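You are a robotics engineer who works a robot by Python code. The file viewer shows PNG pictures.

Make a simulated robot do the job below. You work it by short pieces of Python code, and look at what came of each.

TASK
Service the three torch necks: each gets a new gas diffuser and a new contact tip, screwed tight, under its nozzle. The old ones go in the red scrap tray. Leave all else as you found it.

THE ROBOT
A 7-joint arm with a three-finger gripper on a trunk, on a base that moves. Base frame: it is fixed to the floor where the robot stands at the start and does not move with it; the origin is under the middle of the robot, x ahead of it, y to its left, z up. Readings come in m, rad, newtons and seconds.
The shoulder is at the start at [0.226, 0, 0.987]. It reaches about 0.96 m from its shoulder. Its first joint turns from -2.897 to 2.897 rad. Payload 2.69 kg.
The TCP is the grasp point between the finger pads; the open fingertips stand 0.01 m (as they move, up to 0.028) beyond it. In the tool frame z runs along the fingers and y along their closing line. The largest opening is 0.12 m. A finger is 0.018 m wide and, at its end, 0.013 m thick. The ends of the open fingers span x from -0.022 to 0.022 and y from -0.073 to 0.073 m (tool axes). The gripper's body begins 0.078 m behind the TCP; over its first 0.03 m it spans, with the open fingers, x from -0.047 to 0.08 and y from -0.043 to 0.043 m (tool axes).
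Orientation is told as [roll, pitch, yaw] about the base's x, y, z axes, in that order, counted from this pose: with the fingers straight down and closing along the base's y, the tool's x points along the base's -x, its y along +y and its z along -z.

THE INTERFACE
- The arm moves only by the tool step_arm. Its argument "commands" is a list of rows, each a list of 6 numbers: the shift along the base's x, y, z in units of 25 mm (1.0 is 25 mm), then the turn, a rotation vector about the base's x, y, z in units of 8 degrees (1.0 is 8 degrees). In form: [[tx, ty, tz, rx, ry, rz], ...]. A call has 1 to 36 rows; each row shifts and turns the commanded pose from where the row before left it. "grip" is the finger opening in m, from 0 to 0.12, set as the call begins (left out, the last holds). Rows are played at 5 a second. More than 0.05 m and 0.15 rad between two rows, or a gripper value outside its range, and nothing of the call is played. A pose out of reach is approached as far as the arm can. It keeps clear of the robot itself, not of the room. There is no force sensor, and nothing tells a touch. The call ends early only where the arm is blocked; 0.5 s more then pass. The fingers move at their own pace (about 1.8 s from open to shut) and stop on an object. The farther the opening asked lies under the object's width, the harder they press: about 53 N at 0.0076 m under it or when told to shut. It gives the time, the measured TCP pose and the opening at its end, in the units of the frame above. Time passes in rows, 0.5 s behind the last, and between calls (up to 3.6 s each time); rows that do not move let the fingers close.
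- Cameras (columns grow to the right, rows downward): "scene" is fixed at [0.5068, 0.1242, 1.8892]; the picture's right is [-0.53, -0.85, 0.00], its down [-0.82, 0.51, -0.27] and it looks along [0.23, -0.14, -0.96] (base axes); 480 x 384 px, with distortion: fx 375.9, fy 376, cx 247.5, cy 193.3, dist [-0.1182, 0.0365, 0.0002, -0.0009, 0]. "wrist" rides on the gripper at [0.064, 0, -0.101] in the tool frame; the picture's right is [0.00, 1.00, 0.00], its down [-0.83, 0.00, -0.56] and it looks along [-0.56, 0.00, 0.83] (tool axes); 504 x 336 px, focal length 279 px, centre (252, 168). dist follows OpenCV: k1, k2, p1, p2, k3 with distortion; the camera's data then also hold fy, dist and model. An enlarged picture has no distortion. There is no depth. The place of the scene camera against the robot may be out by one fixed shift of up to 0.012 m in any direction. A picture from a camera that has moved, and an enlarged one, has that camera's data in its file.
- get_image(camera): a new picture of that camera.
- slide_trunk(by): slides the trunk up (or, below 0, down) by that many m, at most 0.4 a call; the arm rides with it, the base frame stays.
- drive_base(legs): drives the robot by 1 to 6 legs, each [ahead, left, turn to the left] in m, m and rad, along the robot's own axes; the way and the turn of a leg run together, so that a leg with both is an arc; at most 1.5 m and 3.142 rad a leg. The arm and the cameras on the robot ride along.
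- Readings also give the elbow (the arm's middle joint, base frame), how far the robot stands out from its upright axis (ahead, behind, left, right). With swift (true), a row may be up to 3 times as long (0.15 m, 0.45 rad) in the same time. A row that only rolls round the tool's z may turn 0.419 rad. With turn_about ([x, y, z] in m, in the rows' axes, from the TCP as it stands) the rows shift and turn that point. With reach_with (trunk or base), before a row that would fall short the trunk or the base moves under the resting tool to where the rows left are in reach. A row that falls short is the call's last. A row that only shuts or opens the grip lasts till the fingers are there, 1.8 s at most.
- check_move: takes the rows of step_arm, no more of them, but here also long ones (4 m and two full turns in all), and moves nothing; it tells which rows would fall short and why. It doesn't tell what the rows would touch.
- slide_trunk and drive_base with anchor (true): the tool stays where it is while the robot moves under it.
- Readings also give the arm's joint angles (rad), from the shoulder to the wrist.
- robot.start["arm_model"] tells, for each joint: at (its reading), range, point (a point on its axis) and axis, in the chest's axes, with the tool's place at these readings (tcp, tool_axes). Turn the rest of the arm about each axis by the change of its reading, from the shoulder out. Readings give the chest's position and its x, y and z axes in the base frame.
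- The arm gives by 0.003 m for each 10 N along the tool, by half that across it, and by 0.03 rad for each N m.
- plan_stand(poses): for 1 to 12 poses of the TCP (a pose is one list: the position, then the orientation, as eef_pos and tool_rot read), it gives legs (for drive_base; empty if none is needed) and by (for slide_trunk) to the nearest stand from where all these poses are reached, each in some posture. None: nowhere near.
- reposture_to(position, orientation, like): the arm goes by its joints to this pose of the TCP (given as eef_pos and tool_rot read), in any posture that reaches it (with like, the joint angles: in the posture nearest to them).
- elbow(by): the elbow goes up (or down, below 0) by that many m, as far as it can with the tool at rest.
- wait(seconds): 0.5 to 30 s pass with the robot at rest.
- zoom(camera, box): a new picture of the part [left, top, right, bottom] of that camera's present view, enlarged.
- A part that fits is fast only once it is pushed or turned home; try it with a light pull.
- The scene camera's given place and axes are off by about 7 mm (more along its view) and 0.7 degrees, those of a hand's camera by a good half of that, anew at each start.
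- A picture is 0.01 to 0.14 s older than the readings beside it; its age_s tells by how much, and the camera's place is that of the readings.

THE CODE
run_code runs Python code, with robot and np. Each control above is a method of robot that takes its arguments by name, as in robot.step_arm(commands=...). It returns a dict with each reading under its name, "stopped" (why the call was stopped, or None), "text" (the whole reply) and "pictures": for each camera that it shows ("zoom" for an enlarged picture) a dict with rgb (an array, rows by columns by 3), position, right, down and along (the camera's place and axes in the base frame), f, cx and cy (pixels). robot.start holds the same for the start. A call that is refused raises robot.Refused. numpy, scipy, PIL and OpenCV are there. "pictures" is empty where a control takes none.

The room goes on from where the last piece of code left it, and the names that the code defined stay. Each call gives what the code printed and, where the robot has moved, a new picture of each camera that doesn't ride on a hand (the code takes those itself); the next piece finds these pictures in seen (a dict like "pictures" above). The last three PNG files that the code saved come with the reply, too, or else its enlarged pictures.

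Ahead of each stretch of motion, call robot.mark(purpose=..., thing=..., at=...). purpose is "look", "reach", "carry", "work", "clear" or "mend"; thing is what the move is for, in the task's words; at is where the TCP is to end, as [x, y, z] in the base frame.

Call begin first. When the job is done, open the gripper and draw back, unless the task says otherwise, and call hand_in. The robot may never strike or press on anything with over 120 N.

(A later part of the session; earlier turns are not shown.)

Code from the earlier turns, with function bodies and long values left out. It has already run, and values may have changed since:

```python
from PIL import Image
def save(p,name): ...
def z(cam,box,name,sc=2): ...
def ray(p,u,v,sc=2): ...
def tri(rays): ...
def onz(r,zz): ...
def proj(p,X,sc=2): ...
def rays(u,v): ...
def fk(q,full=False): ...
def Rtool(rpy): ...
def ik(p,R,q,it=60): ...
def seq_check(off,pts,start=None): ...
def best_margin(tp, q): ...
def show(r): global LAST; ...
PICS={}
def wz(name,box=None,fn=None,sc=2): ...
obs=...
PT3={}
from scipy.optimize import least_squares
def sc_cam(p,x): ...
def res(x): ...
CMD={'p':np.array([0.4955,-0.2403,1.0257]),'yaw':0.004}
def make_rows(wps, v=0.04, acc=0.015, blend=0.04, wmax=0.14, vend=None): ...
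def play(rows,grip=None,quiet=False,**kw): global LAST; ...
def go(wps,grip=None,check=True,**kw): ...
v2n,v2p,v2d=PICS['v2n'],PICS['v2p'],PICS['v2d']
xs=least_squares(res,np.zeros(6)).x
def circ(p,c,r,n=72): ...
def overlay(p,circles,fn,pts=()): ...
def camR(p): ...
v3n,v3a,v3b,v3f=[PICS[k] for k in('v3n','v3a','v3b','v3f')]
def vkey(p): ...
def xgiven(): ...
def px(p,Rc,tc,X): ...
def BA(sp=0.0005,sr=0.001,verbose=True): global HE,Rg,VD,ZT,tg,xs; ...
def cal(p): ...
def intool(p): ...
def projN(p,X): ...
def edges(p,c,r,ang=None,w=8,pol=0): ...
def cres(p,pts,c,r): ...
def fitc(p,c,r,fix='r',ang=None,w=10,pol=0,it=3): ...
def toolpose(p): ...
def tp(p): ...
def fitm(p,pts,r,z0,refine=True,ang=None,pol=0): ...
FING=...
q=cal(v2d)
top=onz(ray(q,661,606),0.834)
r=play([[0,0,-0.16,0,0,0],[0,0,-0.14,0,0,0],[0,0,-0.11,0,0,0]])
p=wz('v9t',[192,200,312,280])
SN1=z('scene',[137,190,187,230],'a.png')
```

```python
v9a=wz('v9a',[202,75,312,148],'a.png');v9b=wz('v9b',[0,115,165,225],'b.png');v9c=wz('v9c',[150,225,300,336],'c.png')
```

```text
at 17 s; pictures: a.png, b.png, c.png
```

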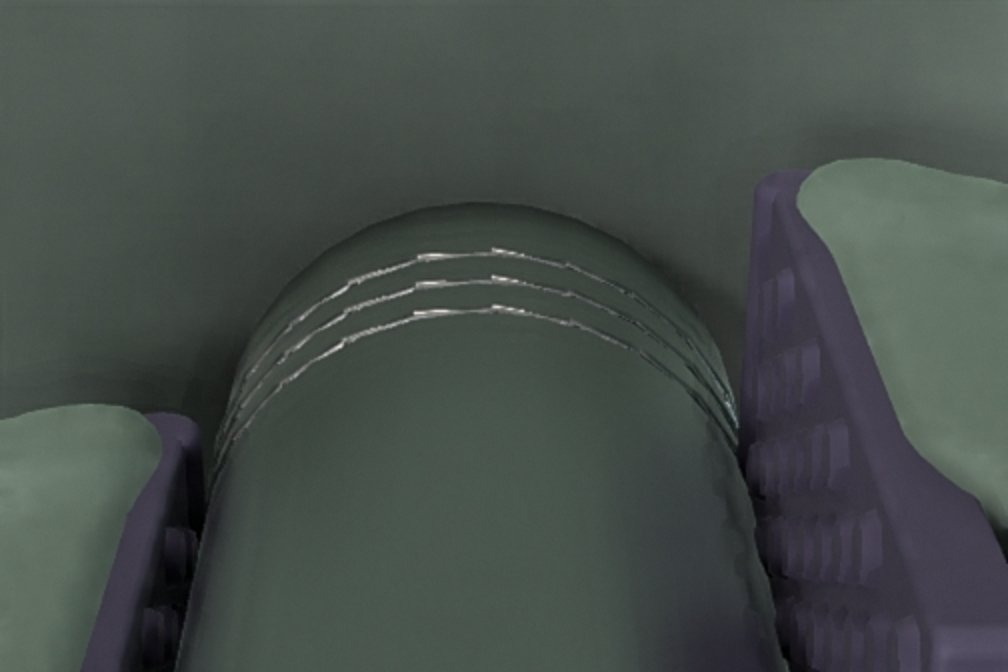

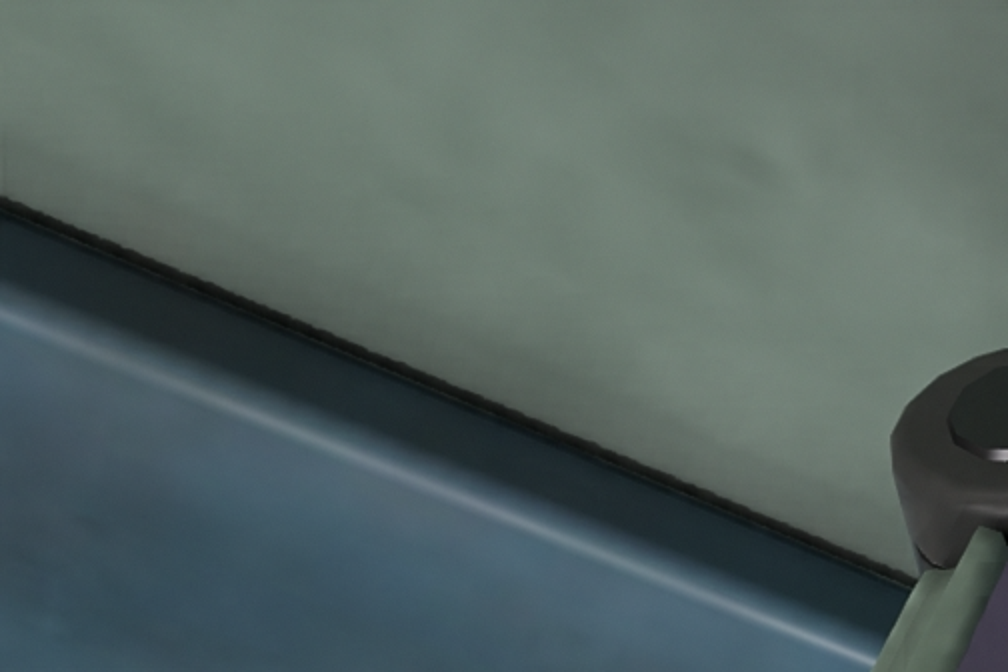

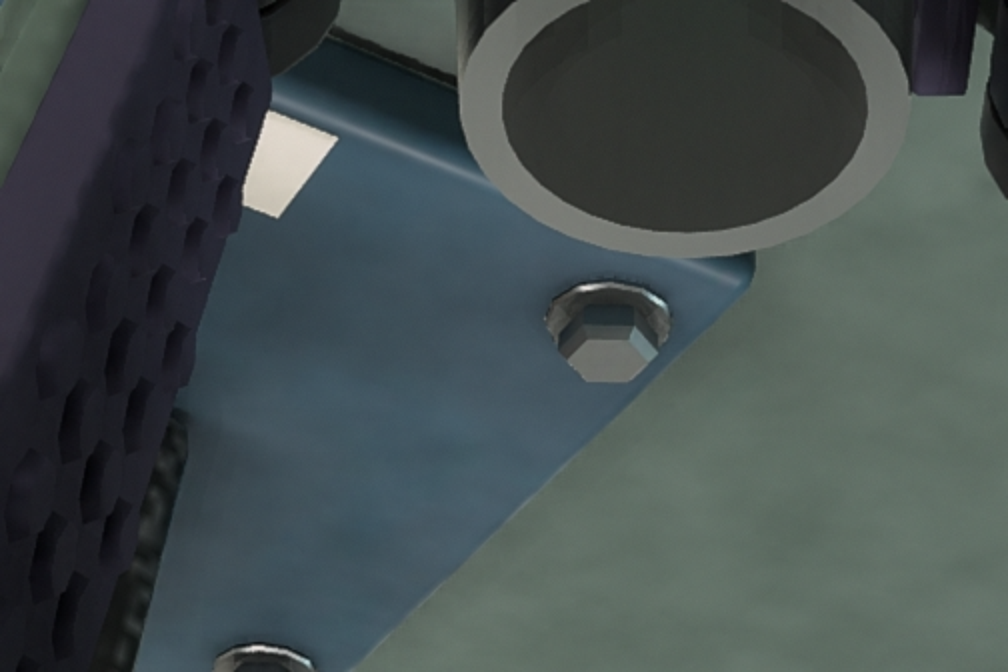

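```python
obs['l1b'].append((v9c,338,138));obs['l1c'].append((v9c,277,218));obs['b1f']=[(v3a,718,383),(v9c,607,360)]
FING+=[(v9a,198,417,0.009,-1),(v9a,755,178,0.022,1)]
s=BA()
for k in ('n1','l1a','l1b','l1c','b1f'):print(k,PT3[k])
q=cal(v9b);zt=PT3['l1b'][2]
top=onz(ray(q,500,505),zt)
print(top,[(h,proj(q,top-[0,0,h])) for h in (0.008,0.010,0.012,0.014)])
q=cal(v9c);top=onz(ray(q,400,148),zt);print(top,[(h,proj(q,top-[0,0,h])) for h in (0.008,0.010,0.012,0.014)])
q=intool(v9a)
for zz in (0.043,0.045,0.047): print(zz,proj(q,[0.0143,0.0005,zz]))
```

```text
cost 37.80895286129943 141 HE [-0.     -0.0037  0.007   0.0009 -0.0033 -0.0006] sd [0.0004 0.0009 0.0013 0.0026 0.0024 0.0015] 
cam in tool [ 0.0635 -0.0003 -0.0948] scene [-0.0057 -0.0098  0.0093 -0.0066 -0.0014  0.0036] zt {0.029: np.float64(0.0271139589374075), 0.048: np.float64(0.026800744868361082), 0.055: np.float64(0.025662434013813004), 0.08: np.float64(0.022529642646980465), 0.12: np.float64(0.009220251322760933)}
(np.float64(0.2831), np.float64(-0.2923), np.float64(1.0833)) [ 0.4  0.1 -0.   0.1 -0.4 -0.7]
(np.float64(0.4318), np.float64(-0.2411), np.float64(1.1288)) [-0.8  0.1 -0.2  0.6  0.9  0.2]
(np.float64(0.5756), np.float64(0.0216), np.float64(1.191)) [ 0.7 -0.3  1.2 -1.1 -1.4  0.9]
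(np.float64(0.626), np.float64(0.1958), np.float64(0.9654)) [ 0.   0.1  0.   0.  -0.   0. ]
(np.float64(0.731), np.float64(0.168), np.float64(1.1732)) [-0.5 -0.   0.2 -0.3  0.6  0. ]
(np.float64(0.7313), np.float64(0.1675), np.float64(1.0884)) [ 0.1  0.1 -1.3  0.4  0.1 -0.4]
finger res [ 2.  2.  1. -2. -2.  1. -2. -3. -2.  4. -3.  1.  0. -0.  0. -1. -0.  0. -0. -0. -2.  1. -1.  0.  3.  3.  0. -2. -1.  4. -0. -2.  1. -1. -0. -1.  0.  3. -1.
  0.  1. -1. -9.  1. 12. -6.]
n1 [0.7935 0.1868 1.023 ]
l1a [0.7727 0.1766 0.8315]
l1b [0.7803 0.2058 0.8303]
l1c [0.7959 0.2018 0.8305]
b1f [0.8026 0.2438 0.8359]
[0.7579 0.1321 0.8303] [(0.008, array([540.5778, 453.8232])), (0.01, array([550.2339, 441.645 ])), (0.012, array([559.7058, 429.699 ])), (0.014, array([568.9988, 417.9787]))]
[0.7799 0.2128 0.8303] [(0.008, array([409.2118,  93.1016])), (0.01, array([411.4178,  79.9544])), (0.012, array([413.5871,  67.0265])), (0.014, array([415.7204,  54.3126]))]
0.043 [479.0889 211.7312]
0.045 [478.9754 199.3686]
0.047 [478.8646 187.2893]
at 17 s; pictures: none, as the robot has not moved
```

```python
q=sc_cam(SN1,xs)
n1=PT3['n1']
for zz in (1.023,1.0,0.99,0.985,0.98): print(zz,proj(q,[n1[0],n1[1],zz]))
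im=Image.fromarray(SN1['rgb']).crop((170,155,270,255)).resize((1000,1000),Image.BICUBIC)
im=Image.fromarray((255*(np.array(im)/255.)**0.6).astype(np.uint8));im.save('a.png')
v7=PICS['v7']
im=Image.fromarray(v7['rgb']).crop((230,45,280,105)).resize((800,960),Image.BICUBIC);im.save('b.png')
```

```text
1.023 [381.3228 354.8749]
1.0 [421.8255 396.4794]
0.99 [438.8349 413.9516]
0.985 [447.2085 422.5529]
0.98 [455.4964 431.0663]
at 17 s; pictures: a.png, b.png
```

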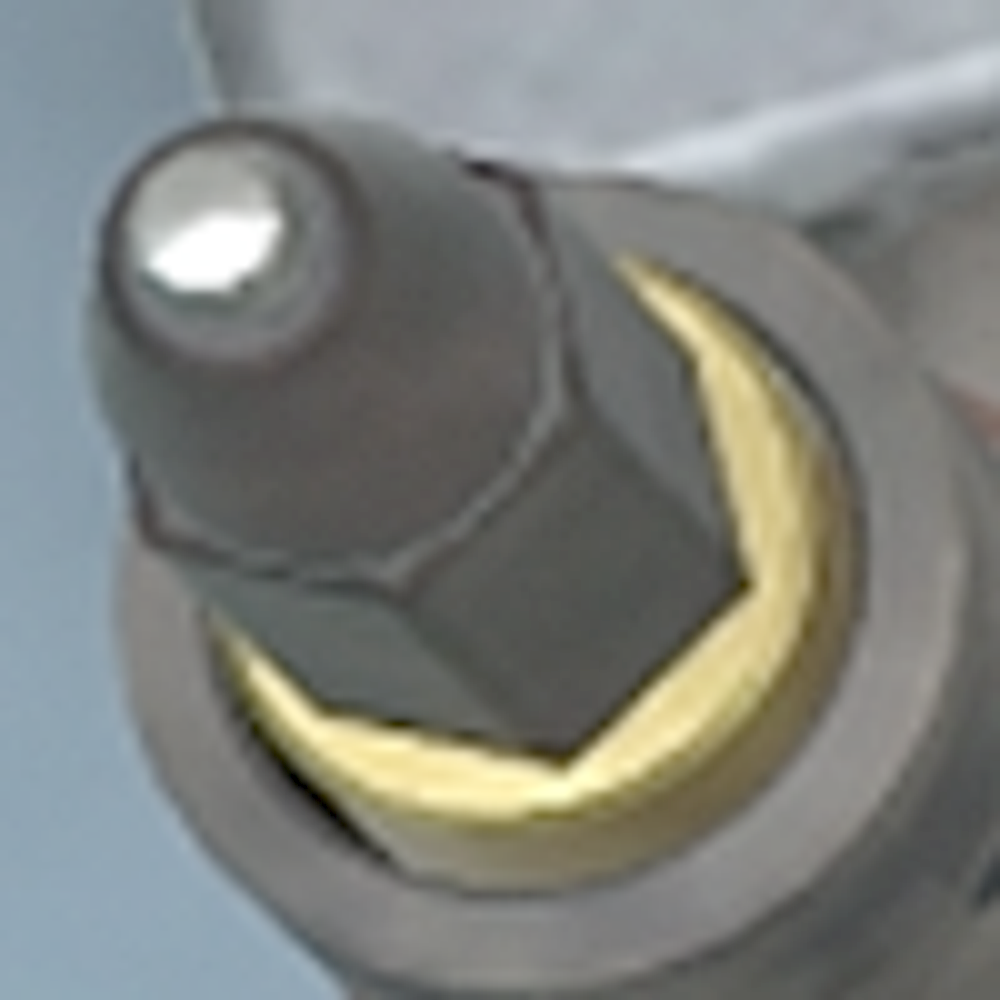

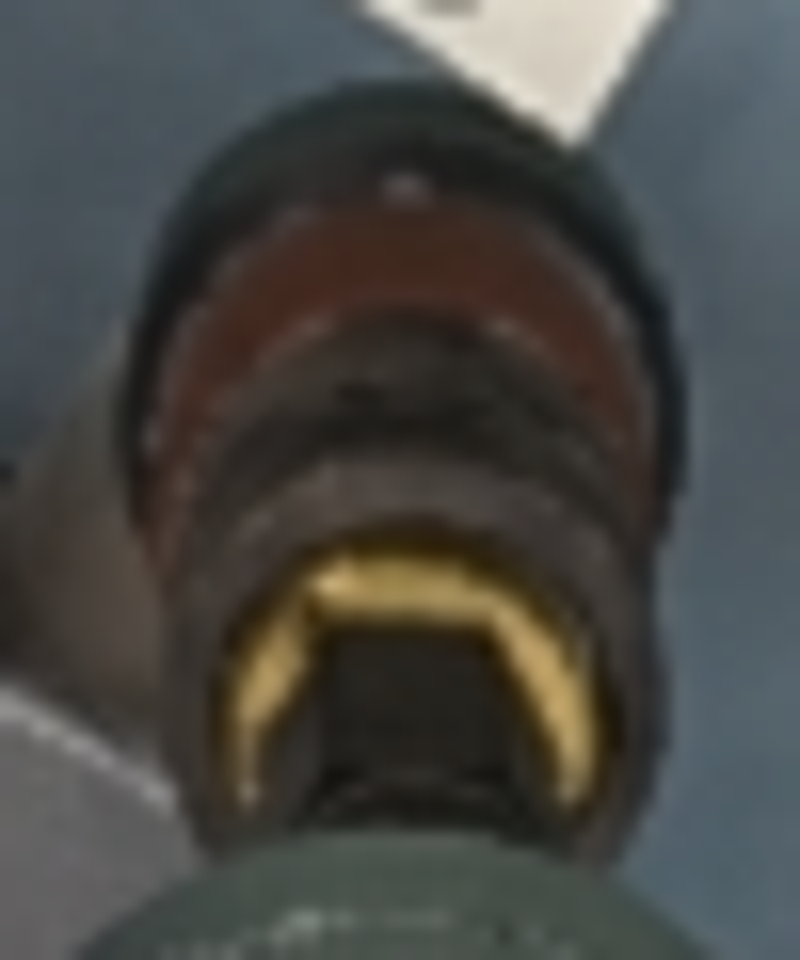

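```python
def hexfit(q,pts,zz):
    X=np.array([onz(ray(q,*u),zz)[:2] for u in pts]);best=None
    for sg in (1,-1):
        f=lambda x:(X-(x[:2]+x[2]*np.stack([np.cos(x[3]+sg*np.arange(len(X))*np.pi/3),np.sin(x[3]+sg*np.arange(len(X))*np.pi/3)],1))).ravel()*1e3
        for a0 in (0,2,4):
            s=least_squares(f,np.r_[X.mean(0),0.007,a0],x_scale=[1e-3,1e-3,1e-3,0.1])
            if best is None or s.cost<best.cost:best=s
    x=best.x
    # the fingers close along tool y: flats face them when a corner points along tool x, i.e. yaw = corner angle mod 60 deg
    return x[:2],abs(x[2]),x[3]%(np.pi/3),round(best.cost,4)
print(hexfit(q,[(404,453),(453.4,463),(490.4,426),(479,379)],0.988))
play([[0,0,-0.06,0,0,0]])
NZ={1:(CMD['p'].copy(),0.3)}
robot.mark(purpose='clear',thing='nozzle of torch neck 1',at=[0.688,0.215,0.96])
r=play([[0,0,0,0,0,0]],grip=0.046)
p=wz('v10t',[192,200,312,280]);print(tp(p))
print('nozzle',fitc(cal(p),toolpose(p)[0]+[0,0,0.0388],0.0109,'r',w=25))
wz('v10',None,'a.png')
```

```text
(array([0.7937, 0.1867]), np.float64(0.0067491459492465085), np.float64(0.8026556616817508), np.float64(0.0114))
t 17.4 cmd [0.688  0.215  0.8603] 0.3 err mm [-1.2 -0.9  2.3] rp [0.001, 0.001] dyaw 0.002 grip 0.0288 q [-1.635, 1.698, 1.428, 2.288, 1.381, 1.595, 2.18]
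t 18.2 cmd [0.688  0.215  0.8603] 0.3 err mm [-1.4  0.2  0.4] rp [0.001, 0.001] dyaw 0.002 grip 0.0455 q [-1.635, 1.695, 1.433, 2.29, 1.386, 1.592, 2.18]
(array([0.6873, 0.2146, 0.8601]), array([-0.0015,  0.0002,  0.3019]))
nozzle (array([0.6887, 0.2153, 0.8991]), 0.0109, 0.085)
at 18 s; pictures: scene, a.png
```

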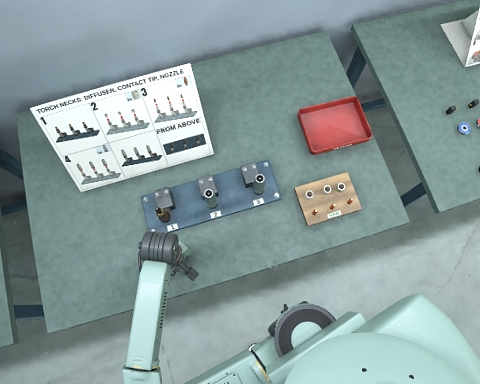

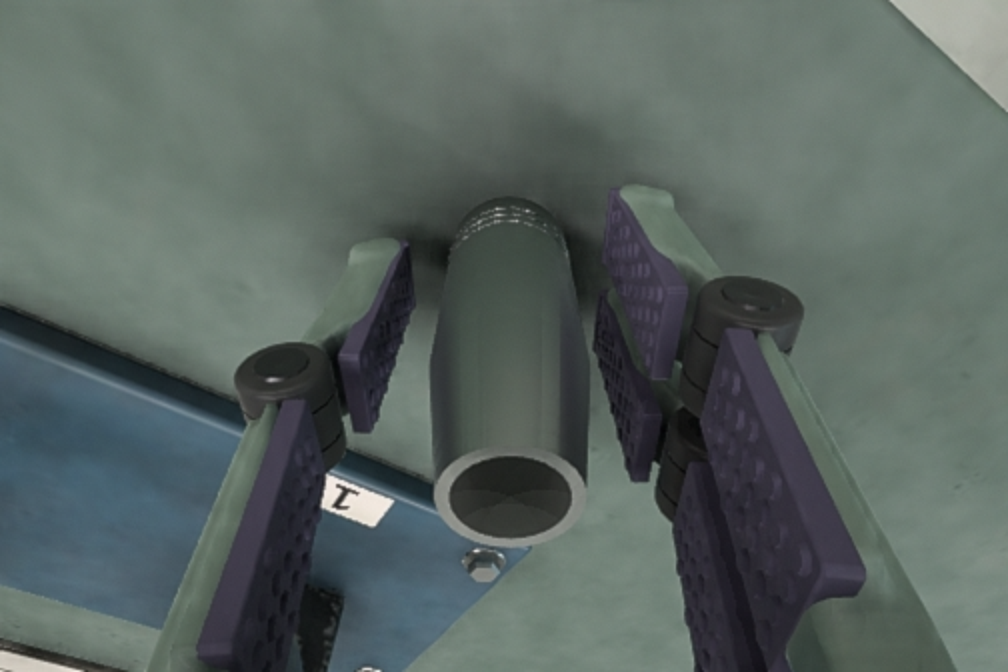

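```python
robot.mark(purpose='reach',thing='old contact tip of torch neck 1',at=[0.7945,0.187,1.055])
r=go([[0.688,0.215,0.96,0.3],[0.70,0.212,1.075,0.0],[0.7945,0.187,1.072,-0.245],[0.7945,0.187,1.052,-0.245]],blend=[0.02,0.05,0.015])
p=wz('v11',None,'a.png');print(tp(p),r['text'])
p=wz('v11n',[192,60,312,140],'b.png')
p=wz('v11m',[162,20,342,140],'c.png')
```

```text
t 20.7 cmd [0.7945 0.187  1.052 ] -0.245 err mm [ 0.2 -0.7  1.2] rp [0.002, 0.006] dyaw -0.002 grip 0.0455 q [-1.258, 1.906, 1.161, 1.754, 1.145, 1.892, 2.756]
(array([0.7946, 0.1887, 1.053 ]), array([-0.0002,  0.0048, -0.246 ])) t: 20.7
eef_pos: [0.7947, 0.1863, 1.0532]
tool_rot: [0.002, 0.006, -0.247]
grip_width: 0.0455
joint angles: [-1.258, 1.906, 1.161, 1.754, 1.145, 1.892, 2.756]
elbow: [0.5036, 0.3591, 1.1644]
joints allow a turn about the tool's z of: [0.175, -0.873]
trunk travel left (down, up): [-0.608, 0.005]
robot x, y, heading: [0.1432, 0.0483, -0.0]
stands out: [0.702, 0.306, 0.381, 0.306]
chest position: [0.2725, 0.0488, 1.0314]
chest axes: [[1.0, 0.004, -0.0001], [-0.004, 1.0, 0.0001], [0.0001, -0.0001, 1.0]]
at 21 s; pictures: scene, a.png, b.png, c.png
```

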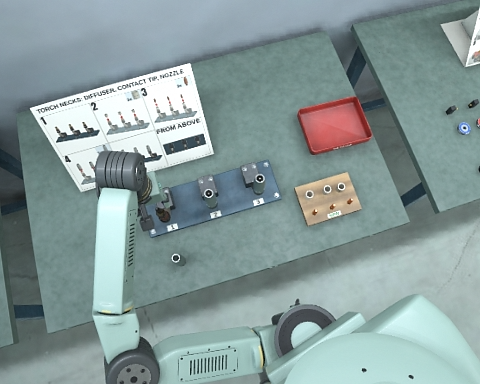

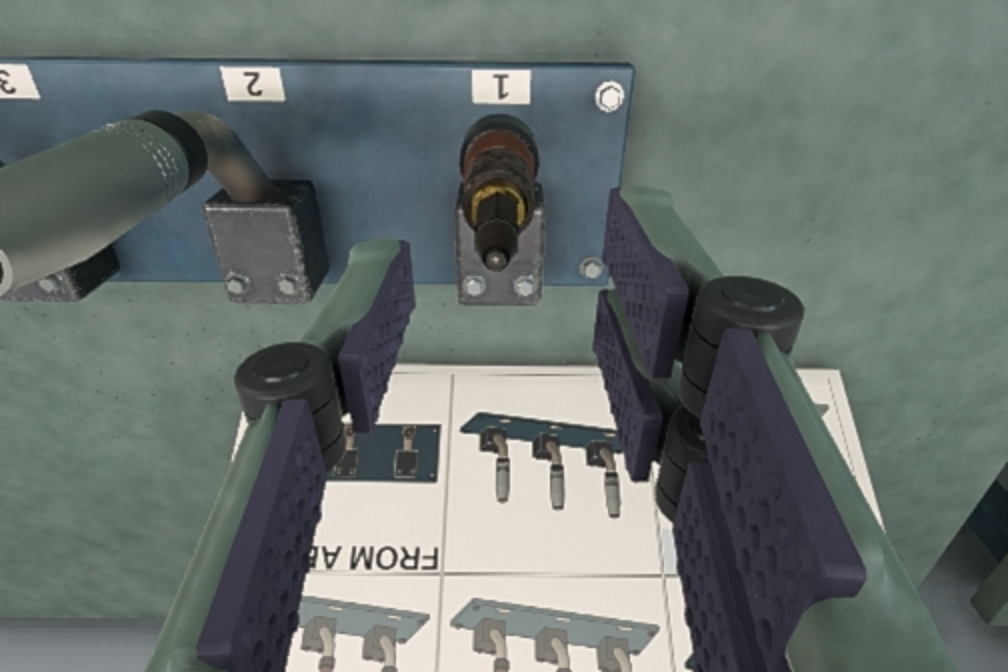

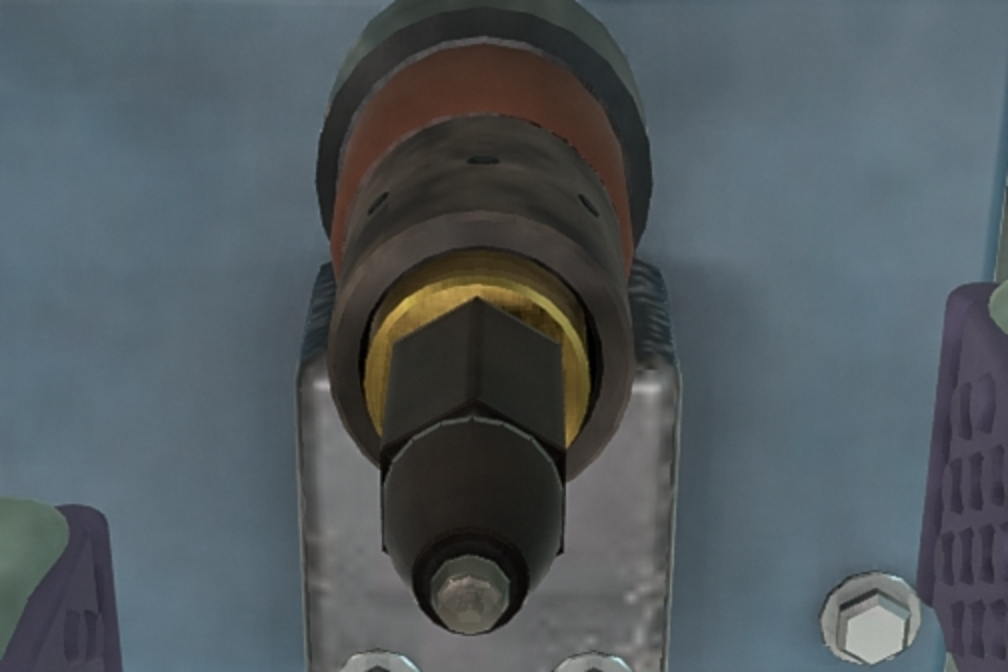

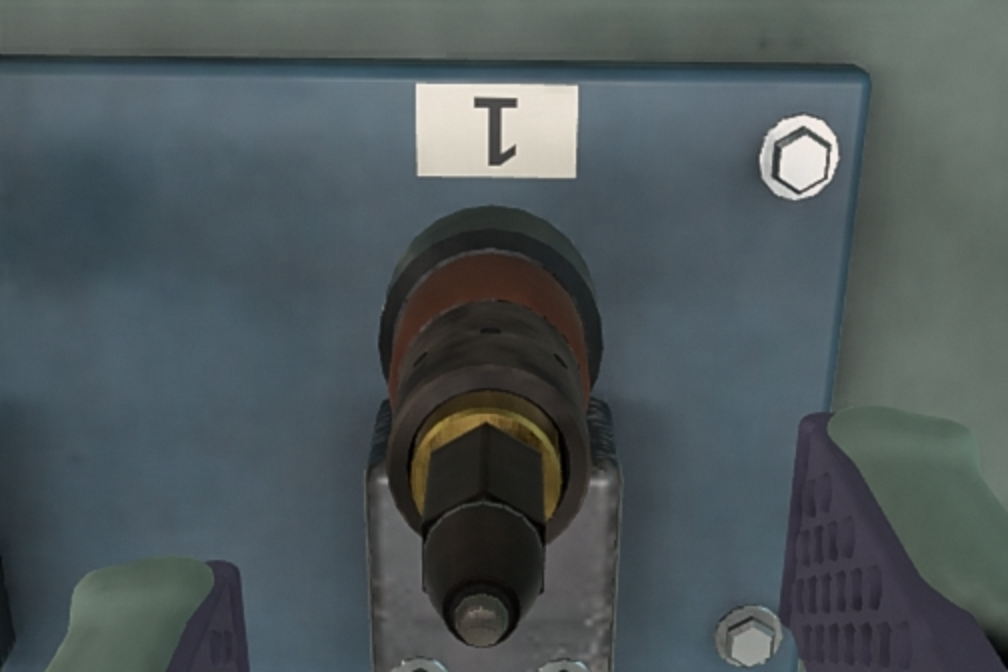

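```python
v11,v11n,v11m=PICS['v11'],PICS['v11n'],PICS['v11m']
obs['l1a'].append((v11m,416,83));obs['l1b'].append((v11m,578,85));obs['l1c'].append((v11m,576,178));obs['l1d'].append((v11m,417,177))
obs['b1f'].append((v11m,803,162));obs['b1r'].append((v11n,876,630))
a=wz('v11l',[0,10,165,120],'a.png');b=wz('v11k',[100,100,310,170],'b.png')
s=BA()
q=cal(v11n);n1=PT3['n1'];print(n1)
ax=np.array([n1[0],n1[1],0])
for nm,(u,v) in {'top':(468,598),'hexbot corner':(477,297),'hextop corner':(474,402),'diff top near':(484,211),'diff bot near':(484,114),'red top near':(486,40)}.items():
    rr={'top':0,'hexbot corner':0.0069,'hextop corner':0.0069,'diff top near':0.0115,'diff bot near':0.0115,'red top near':0.0135}[nm]
    o,d=ray(q,u,v);ts=np.linspace(0.1,0.3,4000);X=o+ts[:,None]*d
    dist=np.linalg.norm(X[:,:2]-n1[:2],axis=1);i=np.argmax(dist<rr) if (dist<rr).any() else dist.argmin();print(nm,X[i],dist[i])
print(robot.check_move(commands=[[0,0,0,0,0,3]]*13)['text'])
```

```text
cost 39.540914963802194 153 HE [-0.0003 -0.0035  0.007   0.0021 -0.0024 -0.0001] sd [0.0003 0.0009 0.0013 0.0023 0.0021 0.0014] 
cam in tool [ 0.0634 -0.0004 -0.0948] scene [-0.0052 -0.0111  0.0095 -0.0054 -0.0007  0.0038] zt {0.029: np.float64(0.0271973490408444), 0.048: np.float64(0.02687012191864871), 0.055: np.float64(0.02572539408052127), 0.08: np.float64(0.022582300306680902), 0.12: np.float64(0.009236123382242799)}
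(np.float64(0.2831), np.float64(-0.2923), np.float64(1.0833)) [ 0.4  0.1  0.   0.1 -0.5 -0.6]
(np.float64(0.4318), np.float64(-0.2411), np.float64(1.1288)) [-0.8  0.1 -0.3  0.6  1.   0.2]
(np.float64(0.5756), np.float64(0.0216), np.float64(1.191)) [ 0.7 -0.4  1.2 -1.2 -1.4  0.9]
(np.float64(0.626), np.float64(0.1958), np.float64(0.9654)) [ 0.1  0.1  0.1  0.  -0.1  0. ]
(np.float64(0.731), np.float64(0.168), np.float64(1.1732)) [-0.6 -0.1  0.1 -0.4  0.7  0.2]
(np.float64(0.7313), np.float64(0.1675), np.float64(1.0884)) [-0.   0.  -1.3  0.3  0.2 -0.4]
(np.float64(0.7327), np.float64(0.204), np.float64(1.156)) [ 0.2  0.2  0.   0.3 -0.2 -0.2]
finger res [ 2.  2.  1. -2. -2.  1. -2. -3. -2.  4. -3.  1.  0. -0.  0. -1. -0. -0. -0. -0. -2.  1. -1.  0.  3.  3.  0. -2. -2.  4. -0. -2.  1. -1. -0. -1.  0.  3. -1.
  0.  0. -1. -8.  1. 12. -6.]
[0.7933 0.1865 1.0231]
top [0.7933 0.1864 1.0204] 0.00014516630014225424
hexbot corner [0.7866 0.1882 0.9864] 0.006891575225555649
hextop corner [0.7866 0.1883 1.0063] 0.006883740114075209
diff top near [0.7823 0.1898 0.9815] 0.011492476653069258
diff bot near [0.7822 0.1895 0.9558] 0.011492792159182743
red top near [0.7803 0.19   0.9398] 0.013491638306591006
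every row is in reach
at 21 s; pictures: scene, a.png, b.png
```

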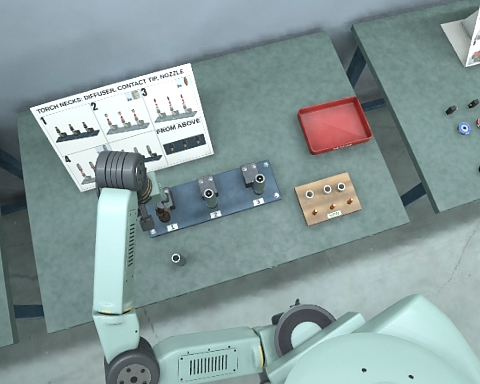

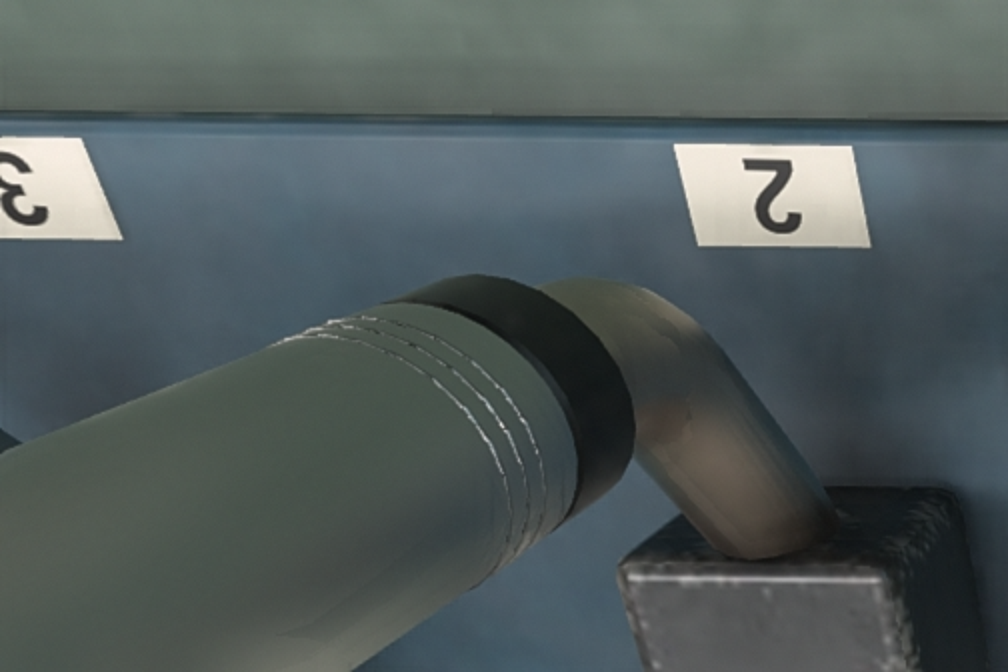

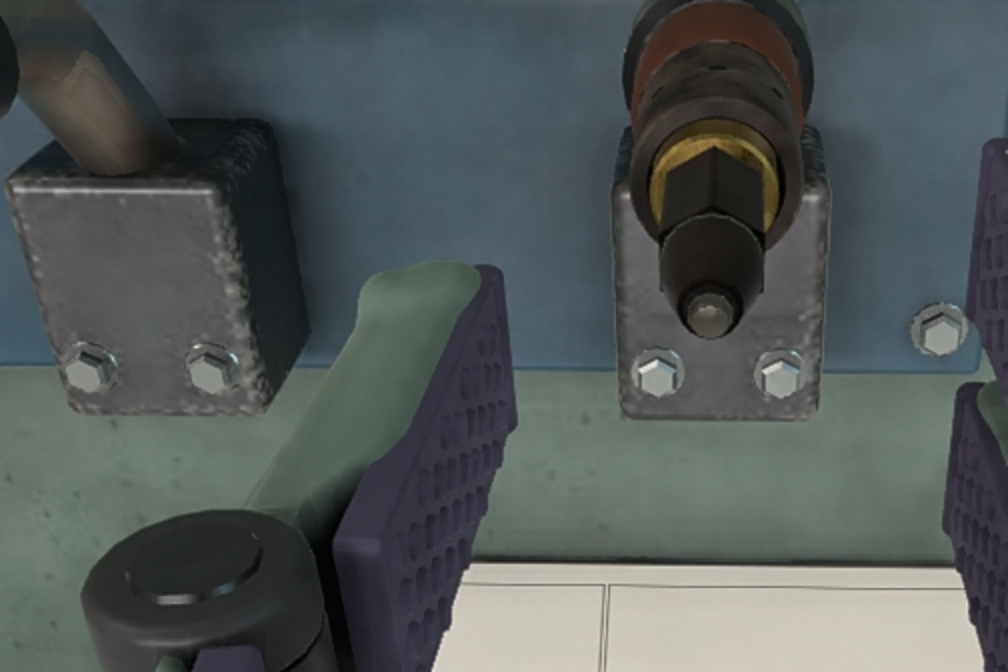

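```python
v11l,v11k=PICS['v11l'],PICS['v11k']
obs['l2a'].append((v11l,674,143));obs['l2b'].append((v11l,852,145));obs['l2c'].append((v11l,872,248));obs['l2d'].append((v11l,698,246))
obs['l3b'].append((v11l,81,138));obs['l3c'].append((v11l,124,240))
obs['k2a'].append((v11k,84,373));obs['k2b'].append((v11k,208,375));obs['k1a'].append((v11k,656,379));obs['k1b'].append((v11k,781,380))
s=BA(verbose=False);print(s.cost,HE,tg+Rg@HE[:3],PT3['n1'],PT3['n2'])
q=cal(v11n)
print('diffuser top',fitc(q,[n1[0],n1[1],0.9815],0.0115,'z',ang=np.arange(60,290,5)-14,w=8))
print('hex',hexfit(q,[(393,342),(477,297),(561,344)],0.9864),hexfit(q,[(382,452),(474,402),(566,455)],1.0063))
qt=intool(v11n);print('in tool',hexfit(qt,[(393,342),(477,297),(561,344)],1.053-0.9864),hexfit(qt,[(382,452),(474,402),(566,455)],1.053-1.0063))
print(tp(v11n),VD[vkey(v11n)])
```

```text
43.72430815809232 [-0.0002 -0.0036  0.007   0.0019 -0.0029 -0.0004] [ 0.0634 -0.0003 -0.0948] [0.7933 0.1866 1.023 ] [0.7608 0.0605 1.0235]
diffuser top (array([0.7933, 0.1867, 0.9815]), np.float64(0.01138306180328929), 0.035)
hex (array([0.7933, 0.1865]), np.float64(0.0068963932362365215), np.float64(0.7938578438282489), np.float64(0.0034)) (array([0.7934, 0.1865]), np.float64(0.006839579232398423), np.float64(0.7894646217371728), np.float64(0.0013))
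in tool (array([ 0.0007, -0.0027]), np.float64(0.006890035368834165), np.float64(0.007451236358767543), np.float64(0.003)) (array([ 0.0007, -0.0026]), np.float64(0.006832459832316485), np.float64(0.011839023051325004), np.float64(0.0015))
(array([0.7946, 0.1886, 1.0531]), array([ 0.0002,  0.0049, -0.2461])) [ 0.0002  0.0002  0.0001  0.0002 -0.0001  0.0003]
at 21 s; pictures: none, as the robot has not moved
```

```python
def t2b(dx,dy,yaw=None):
    y=CMD['yaw'] if yaw is None else yaw
    return np.array([-np.cos(y)*dx-np.sin(y)*dy,-np.sin(y)*dx+np.cos(y)*dy])
xy=CMD['p'][:2]+t2b(0.0007,-0.0025)
robot.mark(purpose='reach',thing='old contact tip of torch neck 1',at=[xy[0],xy[1],1.0155])
r=go([[xy[0],xy[1],1.04,-0.252],[xy[0],xy[1],1.0155,-0.252]],grip=0.026,v=0.012,acc=0.006)
p=wz('v12n',[192,95,312,175],'a.png');print(tp(p))
wz('v12',None,'b.png')
```

```text
t 22.1 cmd [0.7932 0.1847 1.0155] -0.252 err mm [-0.6  1.4  0.5] rp [0.001, 0.005] dyaw -0.002 grip 0.0255 q [-1.278, 1.85, 1.197, 1.831, 1.19, 1.845, 2.742]
(array([0.7929, 0.1864, 1.0154]), array([ 0.0008,  0.0032, -0.2548]))
at 22 s; pictures: scene, a.png, b.png
```

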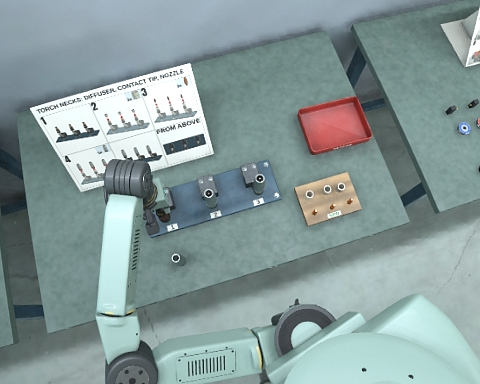

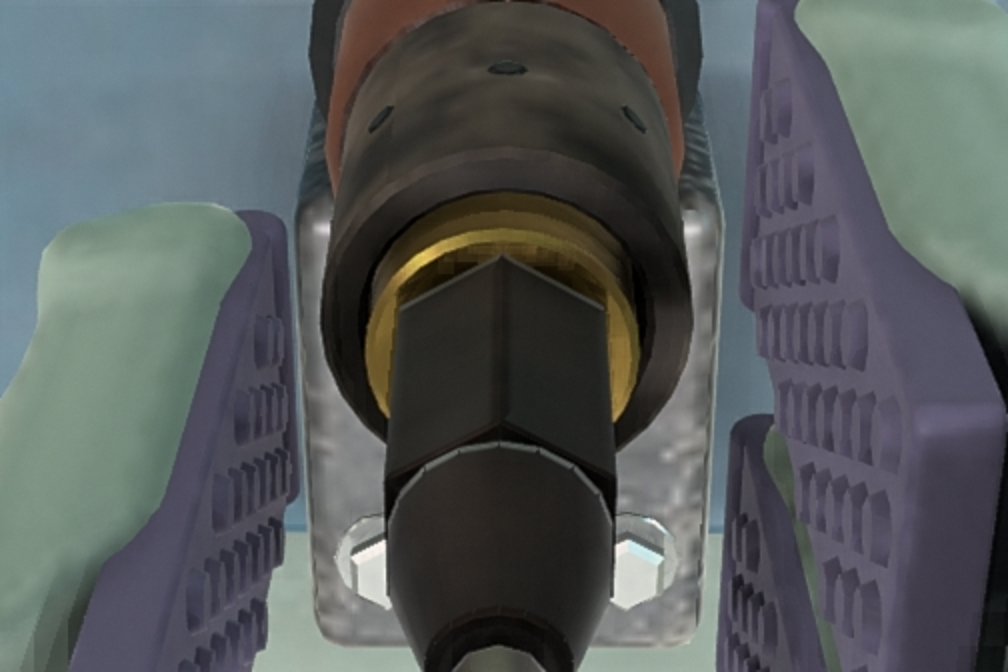

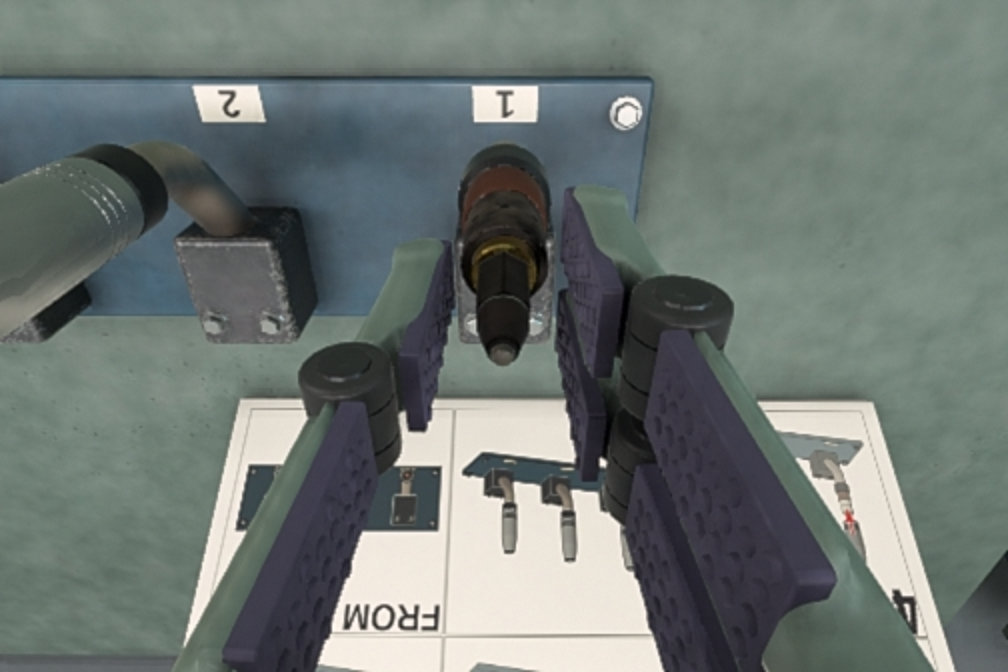

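```python
v12n=PICS['v12n'];qt=intool(v12n)
for zz in (0.028,0.029,0.030,0.031):
    print(zz,hexfit(qt,[(400,306),(502,254),(605,307)],zz),hexfit(qt,[(387,478),(501,425),(615,480)],zz-0.02))
print(fitc(qt,[0,0,0.034],0.0114,'r',ang=np.arange(-110,110,5),w=14))
for pt in [(285,216),(299,496),(742,303),(732,420)]:print(onz(ray(qt,*pt),0.0272))
```

```text
0.028 (array([-0.0006, -0.0007]), np.float64(0.006824277308488769), np.float64(1.0466040300503616), np.float64(0.0042)) (array([-0.0003, -0.0007]), np.float64(0.006633080454903541), np.float64(0.004286857577285863), np.float64(0.014))
0.029 (array([-0.0011, -0.0007]), np.float64(0.006879831764083586), np.float64(1.046604030058413), np.float64(0.0043)) (array([-0.0009, -0.0007]), np.float64(0.006697579849429851), np.float64(0.004286856911089654), np.float64(0.0142))
0.03 (array([-0.0016, -0.0007]), np.float64(0.006935386219680169), np.float64(1.0466040300968575), np.float64(0.0044)) (array([-0.0015, -0.0007]), np.float64(0.0067620792426459795), np.float64(0.004286857111352793), np.float64(0.0145))
0.031 (array([-0.0021, -0.0007]), np.float64(0.006990940675277462), np.float64(1.0466040300343193), np.float64(0.0044)) (array([-0.0022, -0.0007]), np.float64(0.0068265786362914005), np.float64(0.004286857054838), np.float64(0.0148))
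(array([ 0.0002, -0.0003,  0.034 ]), 0.0114, 0.115)
[ 0.0088 -0.0129  0.0272]
[-0.0094 -0.0129  0.0272]
[0.0036 0.0131 0.0272]
[-0.0041  0.013   0.0272]
at 22 s; pictures: none, as the robot has not moved
```

```python
robot.mark(purpose='work',thing='old contact tip of torch neck 1',at=list(CMD['p']))
d=t2b(-0.0007,-0.0005)/0.025
r=play([[d[0],d[1],0,0,0,0]]+[[0]*6]*2,grip=0.0)
p=wz('v13n',[192,95,312,175],'a.png');print(tp(p))
r=play([[0,0,0,0,0,a] for a in (0.75,1.25,2,2,1.5)])
p=wz('v14n',[192,95,312,175],'b.png');print(tp(p),r['text'])
wz('v14',None,'c.png')
```

```text
t 23.6 cmd [0.7938 0.1841 1.0155] -0.252 err mm [-1.9  1.7  1.8] rp [-0.002, 0.003] dyaw -0.005 grip 0.0111 q [-1.274, 1.85, 1.197, 1.829, 1.187, 1.847, 2.742]
(array([0.7939, 0.1851, 1.0166]), array([-0.003 ,  0.003 , -0.2573]))
t 25.0 cmd [0.7938 0.1841 1.0155] 0.795 err mm [-0.7  2.5  2.4] rp [0.0, 0.001] dyaw 0.001 grip 0.0111 q [-1.325, 1.995, 1.295, 1.826, 1.084, 1.71, 1.756]
(array([0.7931, 0.1857, 1.0171]), array([0.0022, 0.0045, 0.797 ])) t: 25.0
eef_pos: [0.7931, 0.1866, 1.0179]
tool_rot: [0.0, 0.001, 0.796]
grip_width: 0.0111
joint angles: [-1.325, 1.995, 1.295, 1.826, 1.084, 1.71, 1.756]
elbow: [0.4827, 0.3565, 1.1842]
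joints allow a turn about the tool's z of: [1.222, -0.175]
trunk travel left (down, up): [-0.608, 0.005]
robot x, y, heading: [0.1433, 0.0483, -0.0]
stands out: [0.699, 0.306, 0.382, 0.306]
chest position: [0.2717, 0.0504, 1.0303]
chest axes: [[1.0, 0.004, 0.0005], [-0.004, 1.0, -0.0001], [-0.0005, 0.0001, 1.0]]
at 25 s; pictures: scene, a.png, b.png, c.png
```

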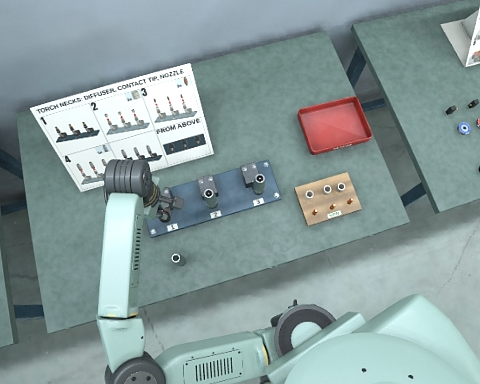

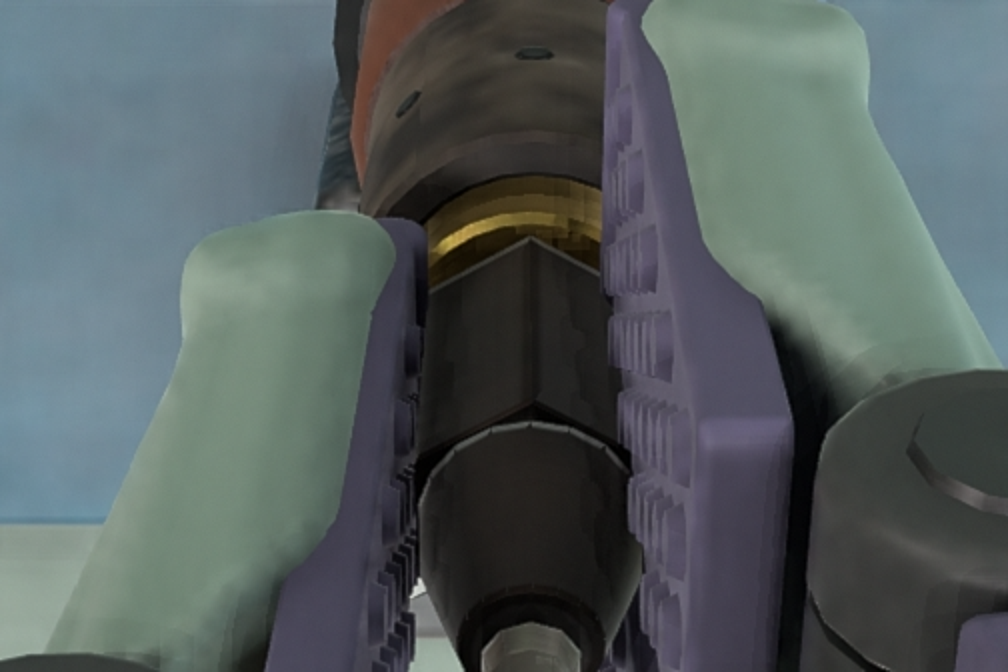

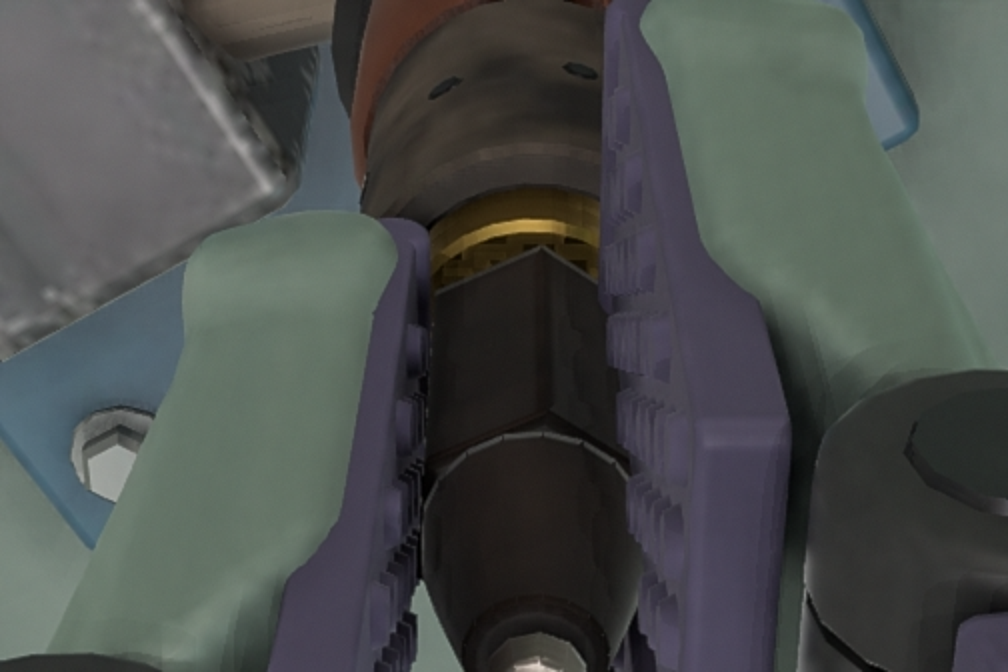

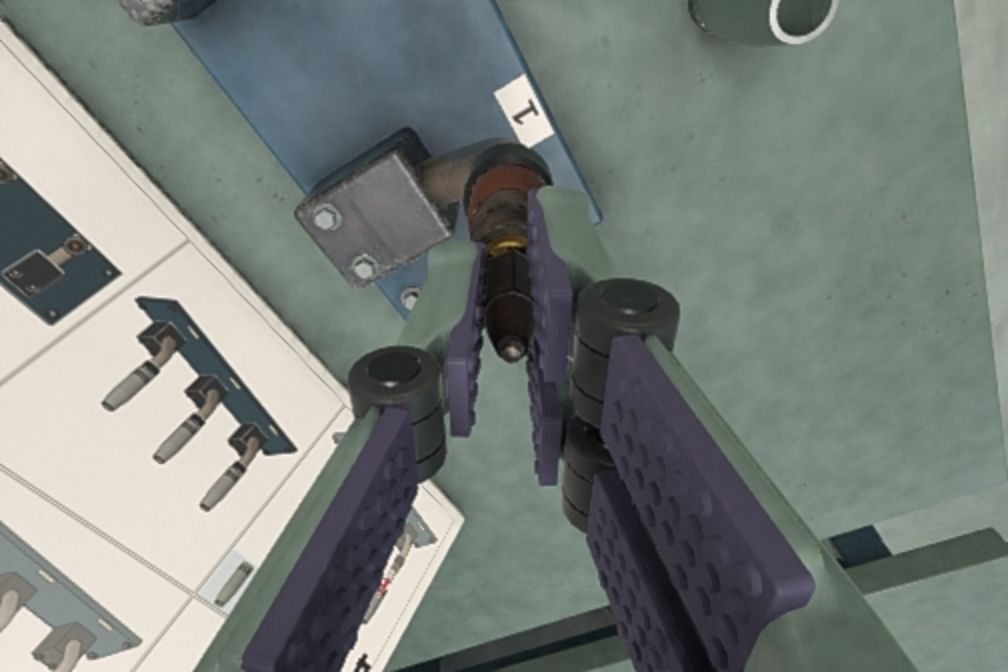

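```python
rows=[[0,0,0,0,0,a] for a in [1.5]+[2.95]*9+[1.95]]
print(sum(r[5] for r in rows)*8,robot.check_move(commands=rows)['text'])
r=play(rows)
p=wz('v15n',[192,95,312,175],'a.png');print(tp(p),r['text'])
wz('v15',None,'b.png')
```

```text
240.0 every row is in reach
t 27.8 cmd [0.7938 0.1841 1.0155] 4.984 err mm [-2.4  1.3  2.7] rp [-0.004, 0.003] dyaw 0.004 grip 0.0107 q [-1.333, 2.014, 1.304, 1.829, 1.07, 1.696, -2.429]
(array([0.7912, 0.1864, 1.0185]), array([-0.0037,  0.002 , -1.2978])) t: 27.8
eef_pos: [0.7914, 0.1854, 1.0182]
tool_rot: [-0.004, 0.003, -1.295]
grip_width: 0.0107
joint angles: [-1.333, 2.014, 1.304, 1.829, 1.07, 1.696, -2.429]
elbow: [0.4773, 0.3556, 1.1926]
joints allow a turn about the tool's z of: [5.411, -0.175]
trunk travel left (down, up): [-0.608, 0.005]
robot x, y, heading: [0.1433, 0.0483, -0.0]
stands out: [0.697, 0.306, 0.381, 0.306]
chest position: [0.2713, 0.0505, 1.0304]
chest axes: [[1.0, 0.0041, 0.0011], [-0.0041, 1.0, -0.0002], [-0.0011, 0.0002, 1.0]]
at 28 s; pictures: scene, a.png, b.png
```

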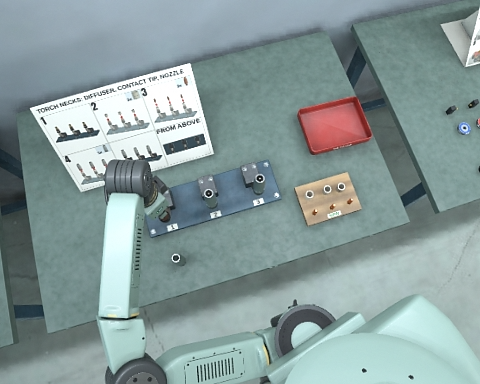

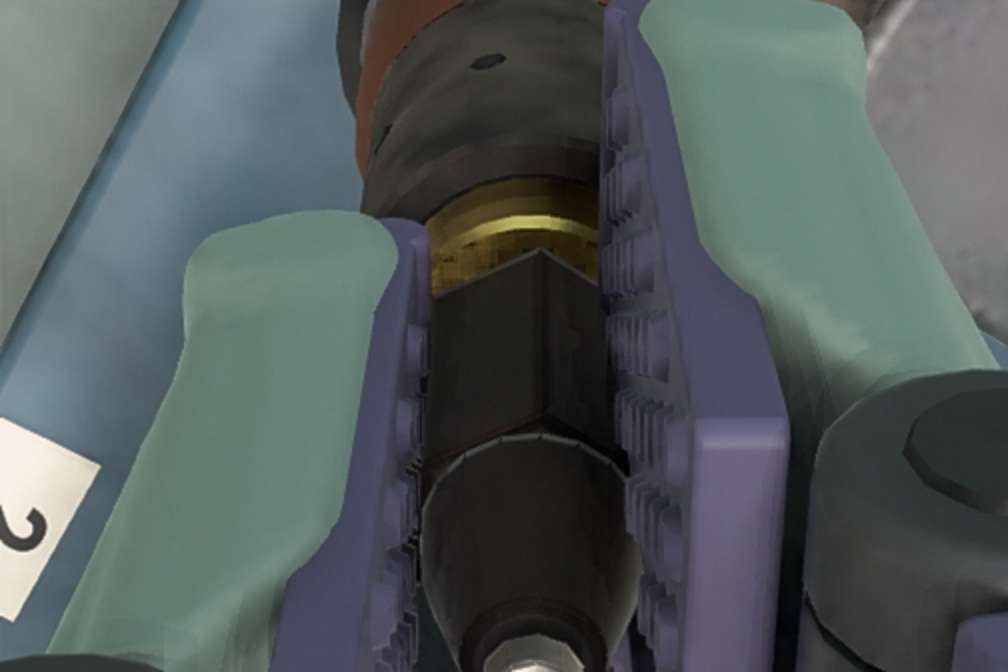

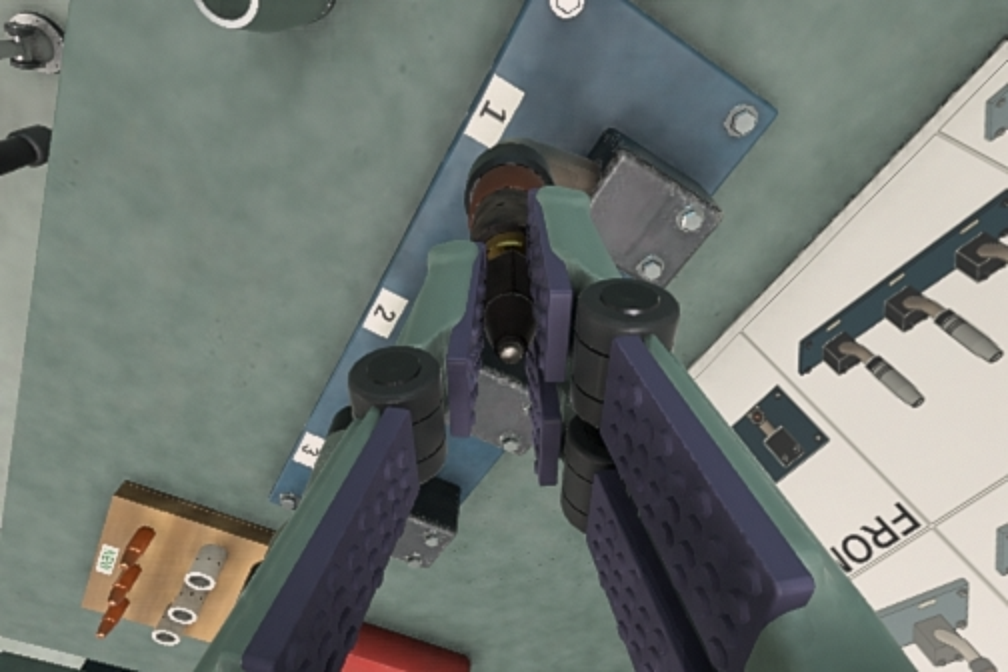

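```python
wz('v15a',[220,0,400,150],'a.png');wz('v15b',[30,200,210,336],'b.png')
r=play([[0,0,0.1,0,0,0.7],[0,0,0.1,0,0,0.8]])
p=wz('v16n',[192,95,312,175],'c.png');print(tp(p))
```

```text
t 28.6 cmd [0.7938 0.1841 1.0205] 5.193 err mm [-2.2  1.1 -2.2] rp [-0.005, 0.004] dyaw -0.006 grip 0.0107 q [-1.326, 1.991, 1.288, 1.827, 1.084, 1.719, -2.642]
(array([0.7912, 0.1852, 1.0187]), array([-0.0061,  0.0013, -1.0932]))
at 29 s; pictures: scene, a.png, b.png, c.png
```

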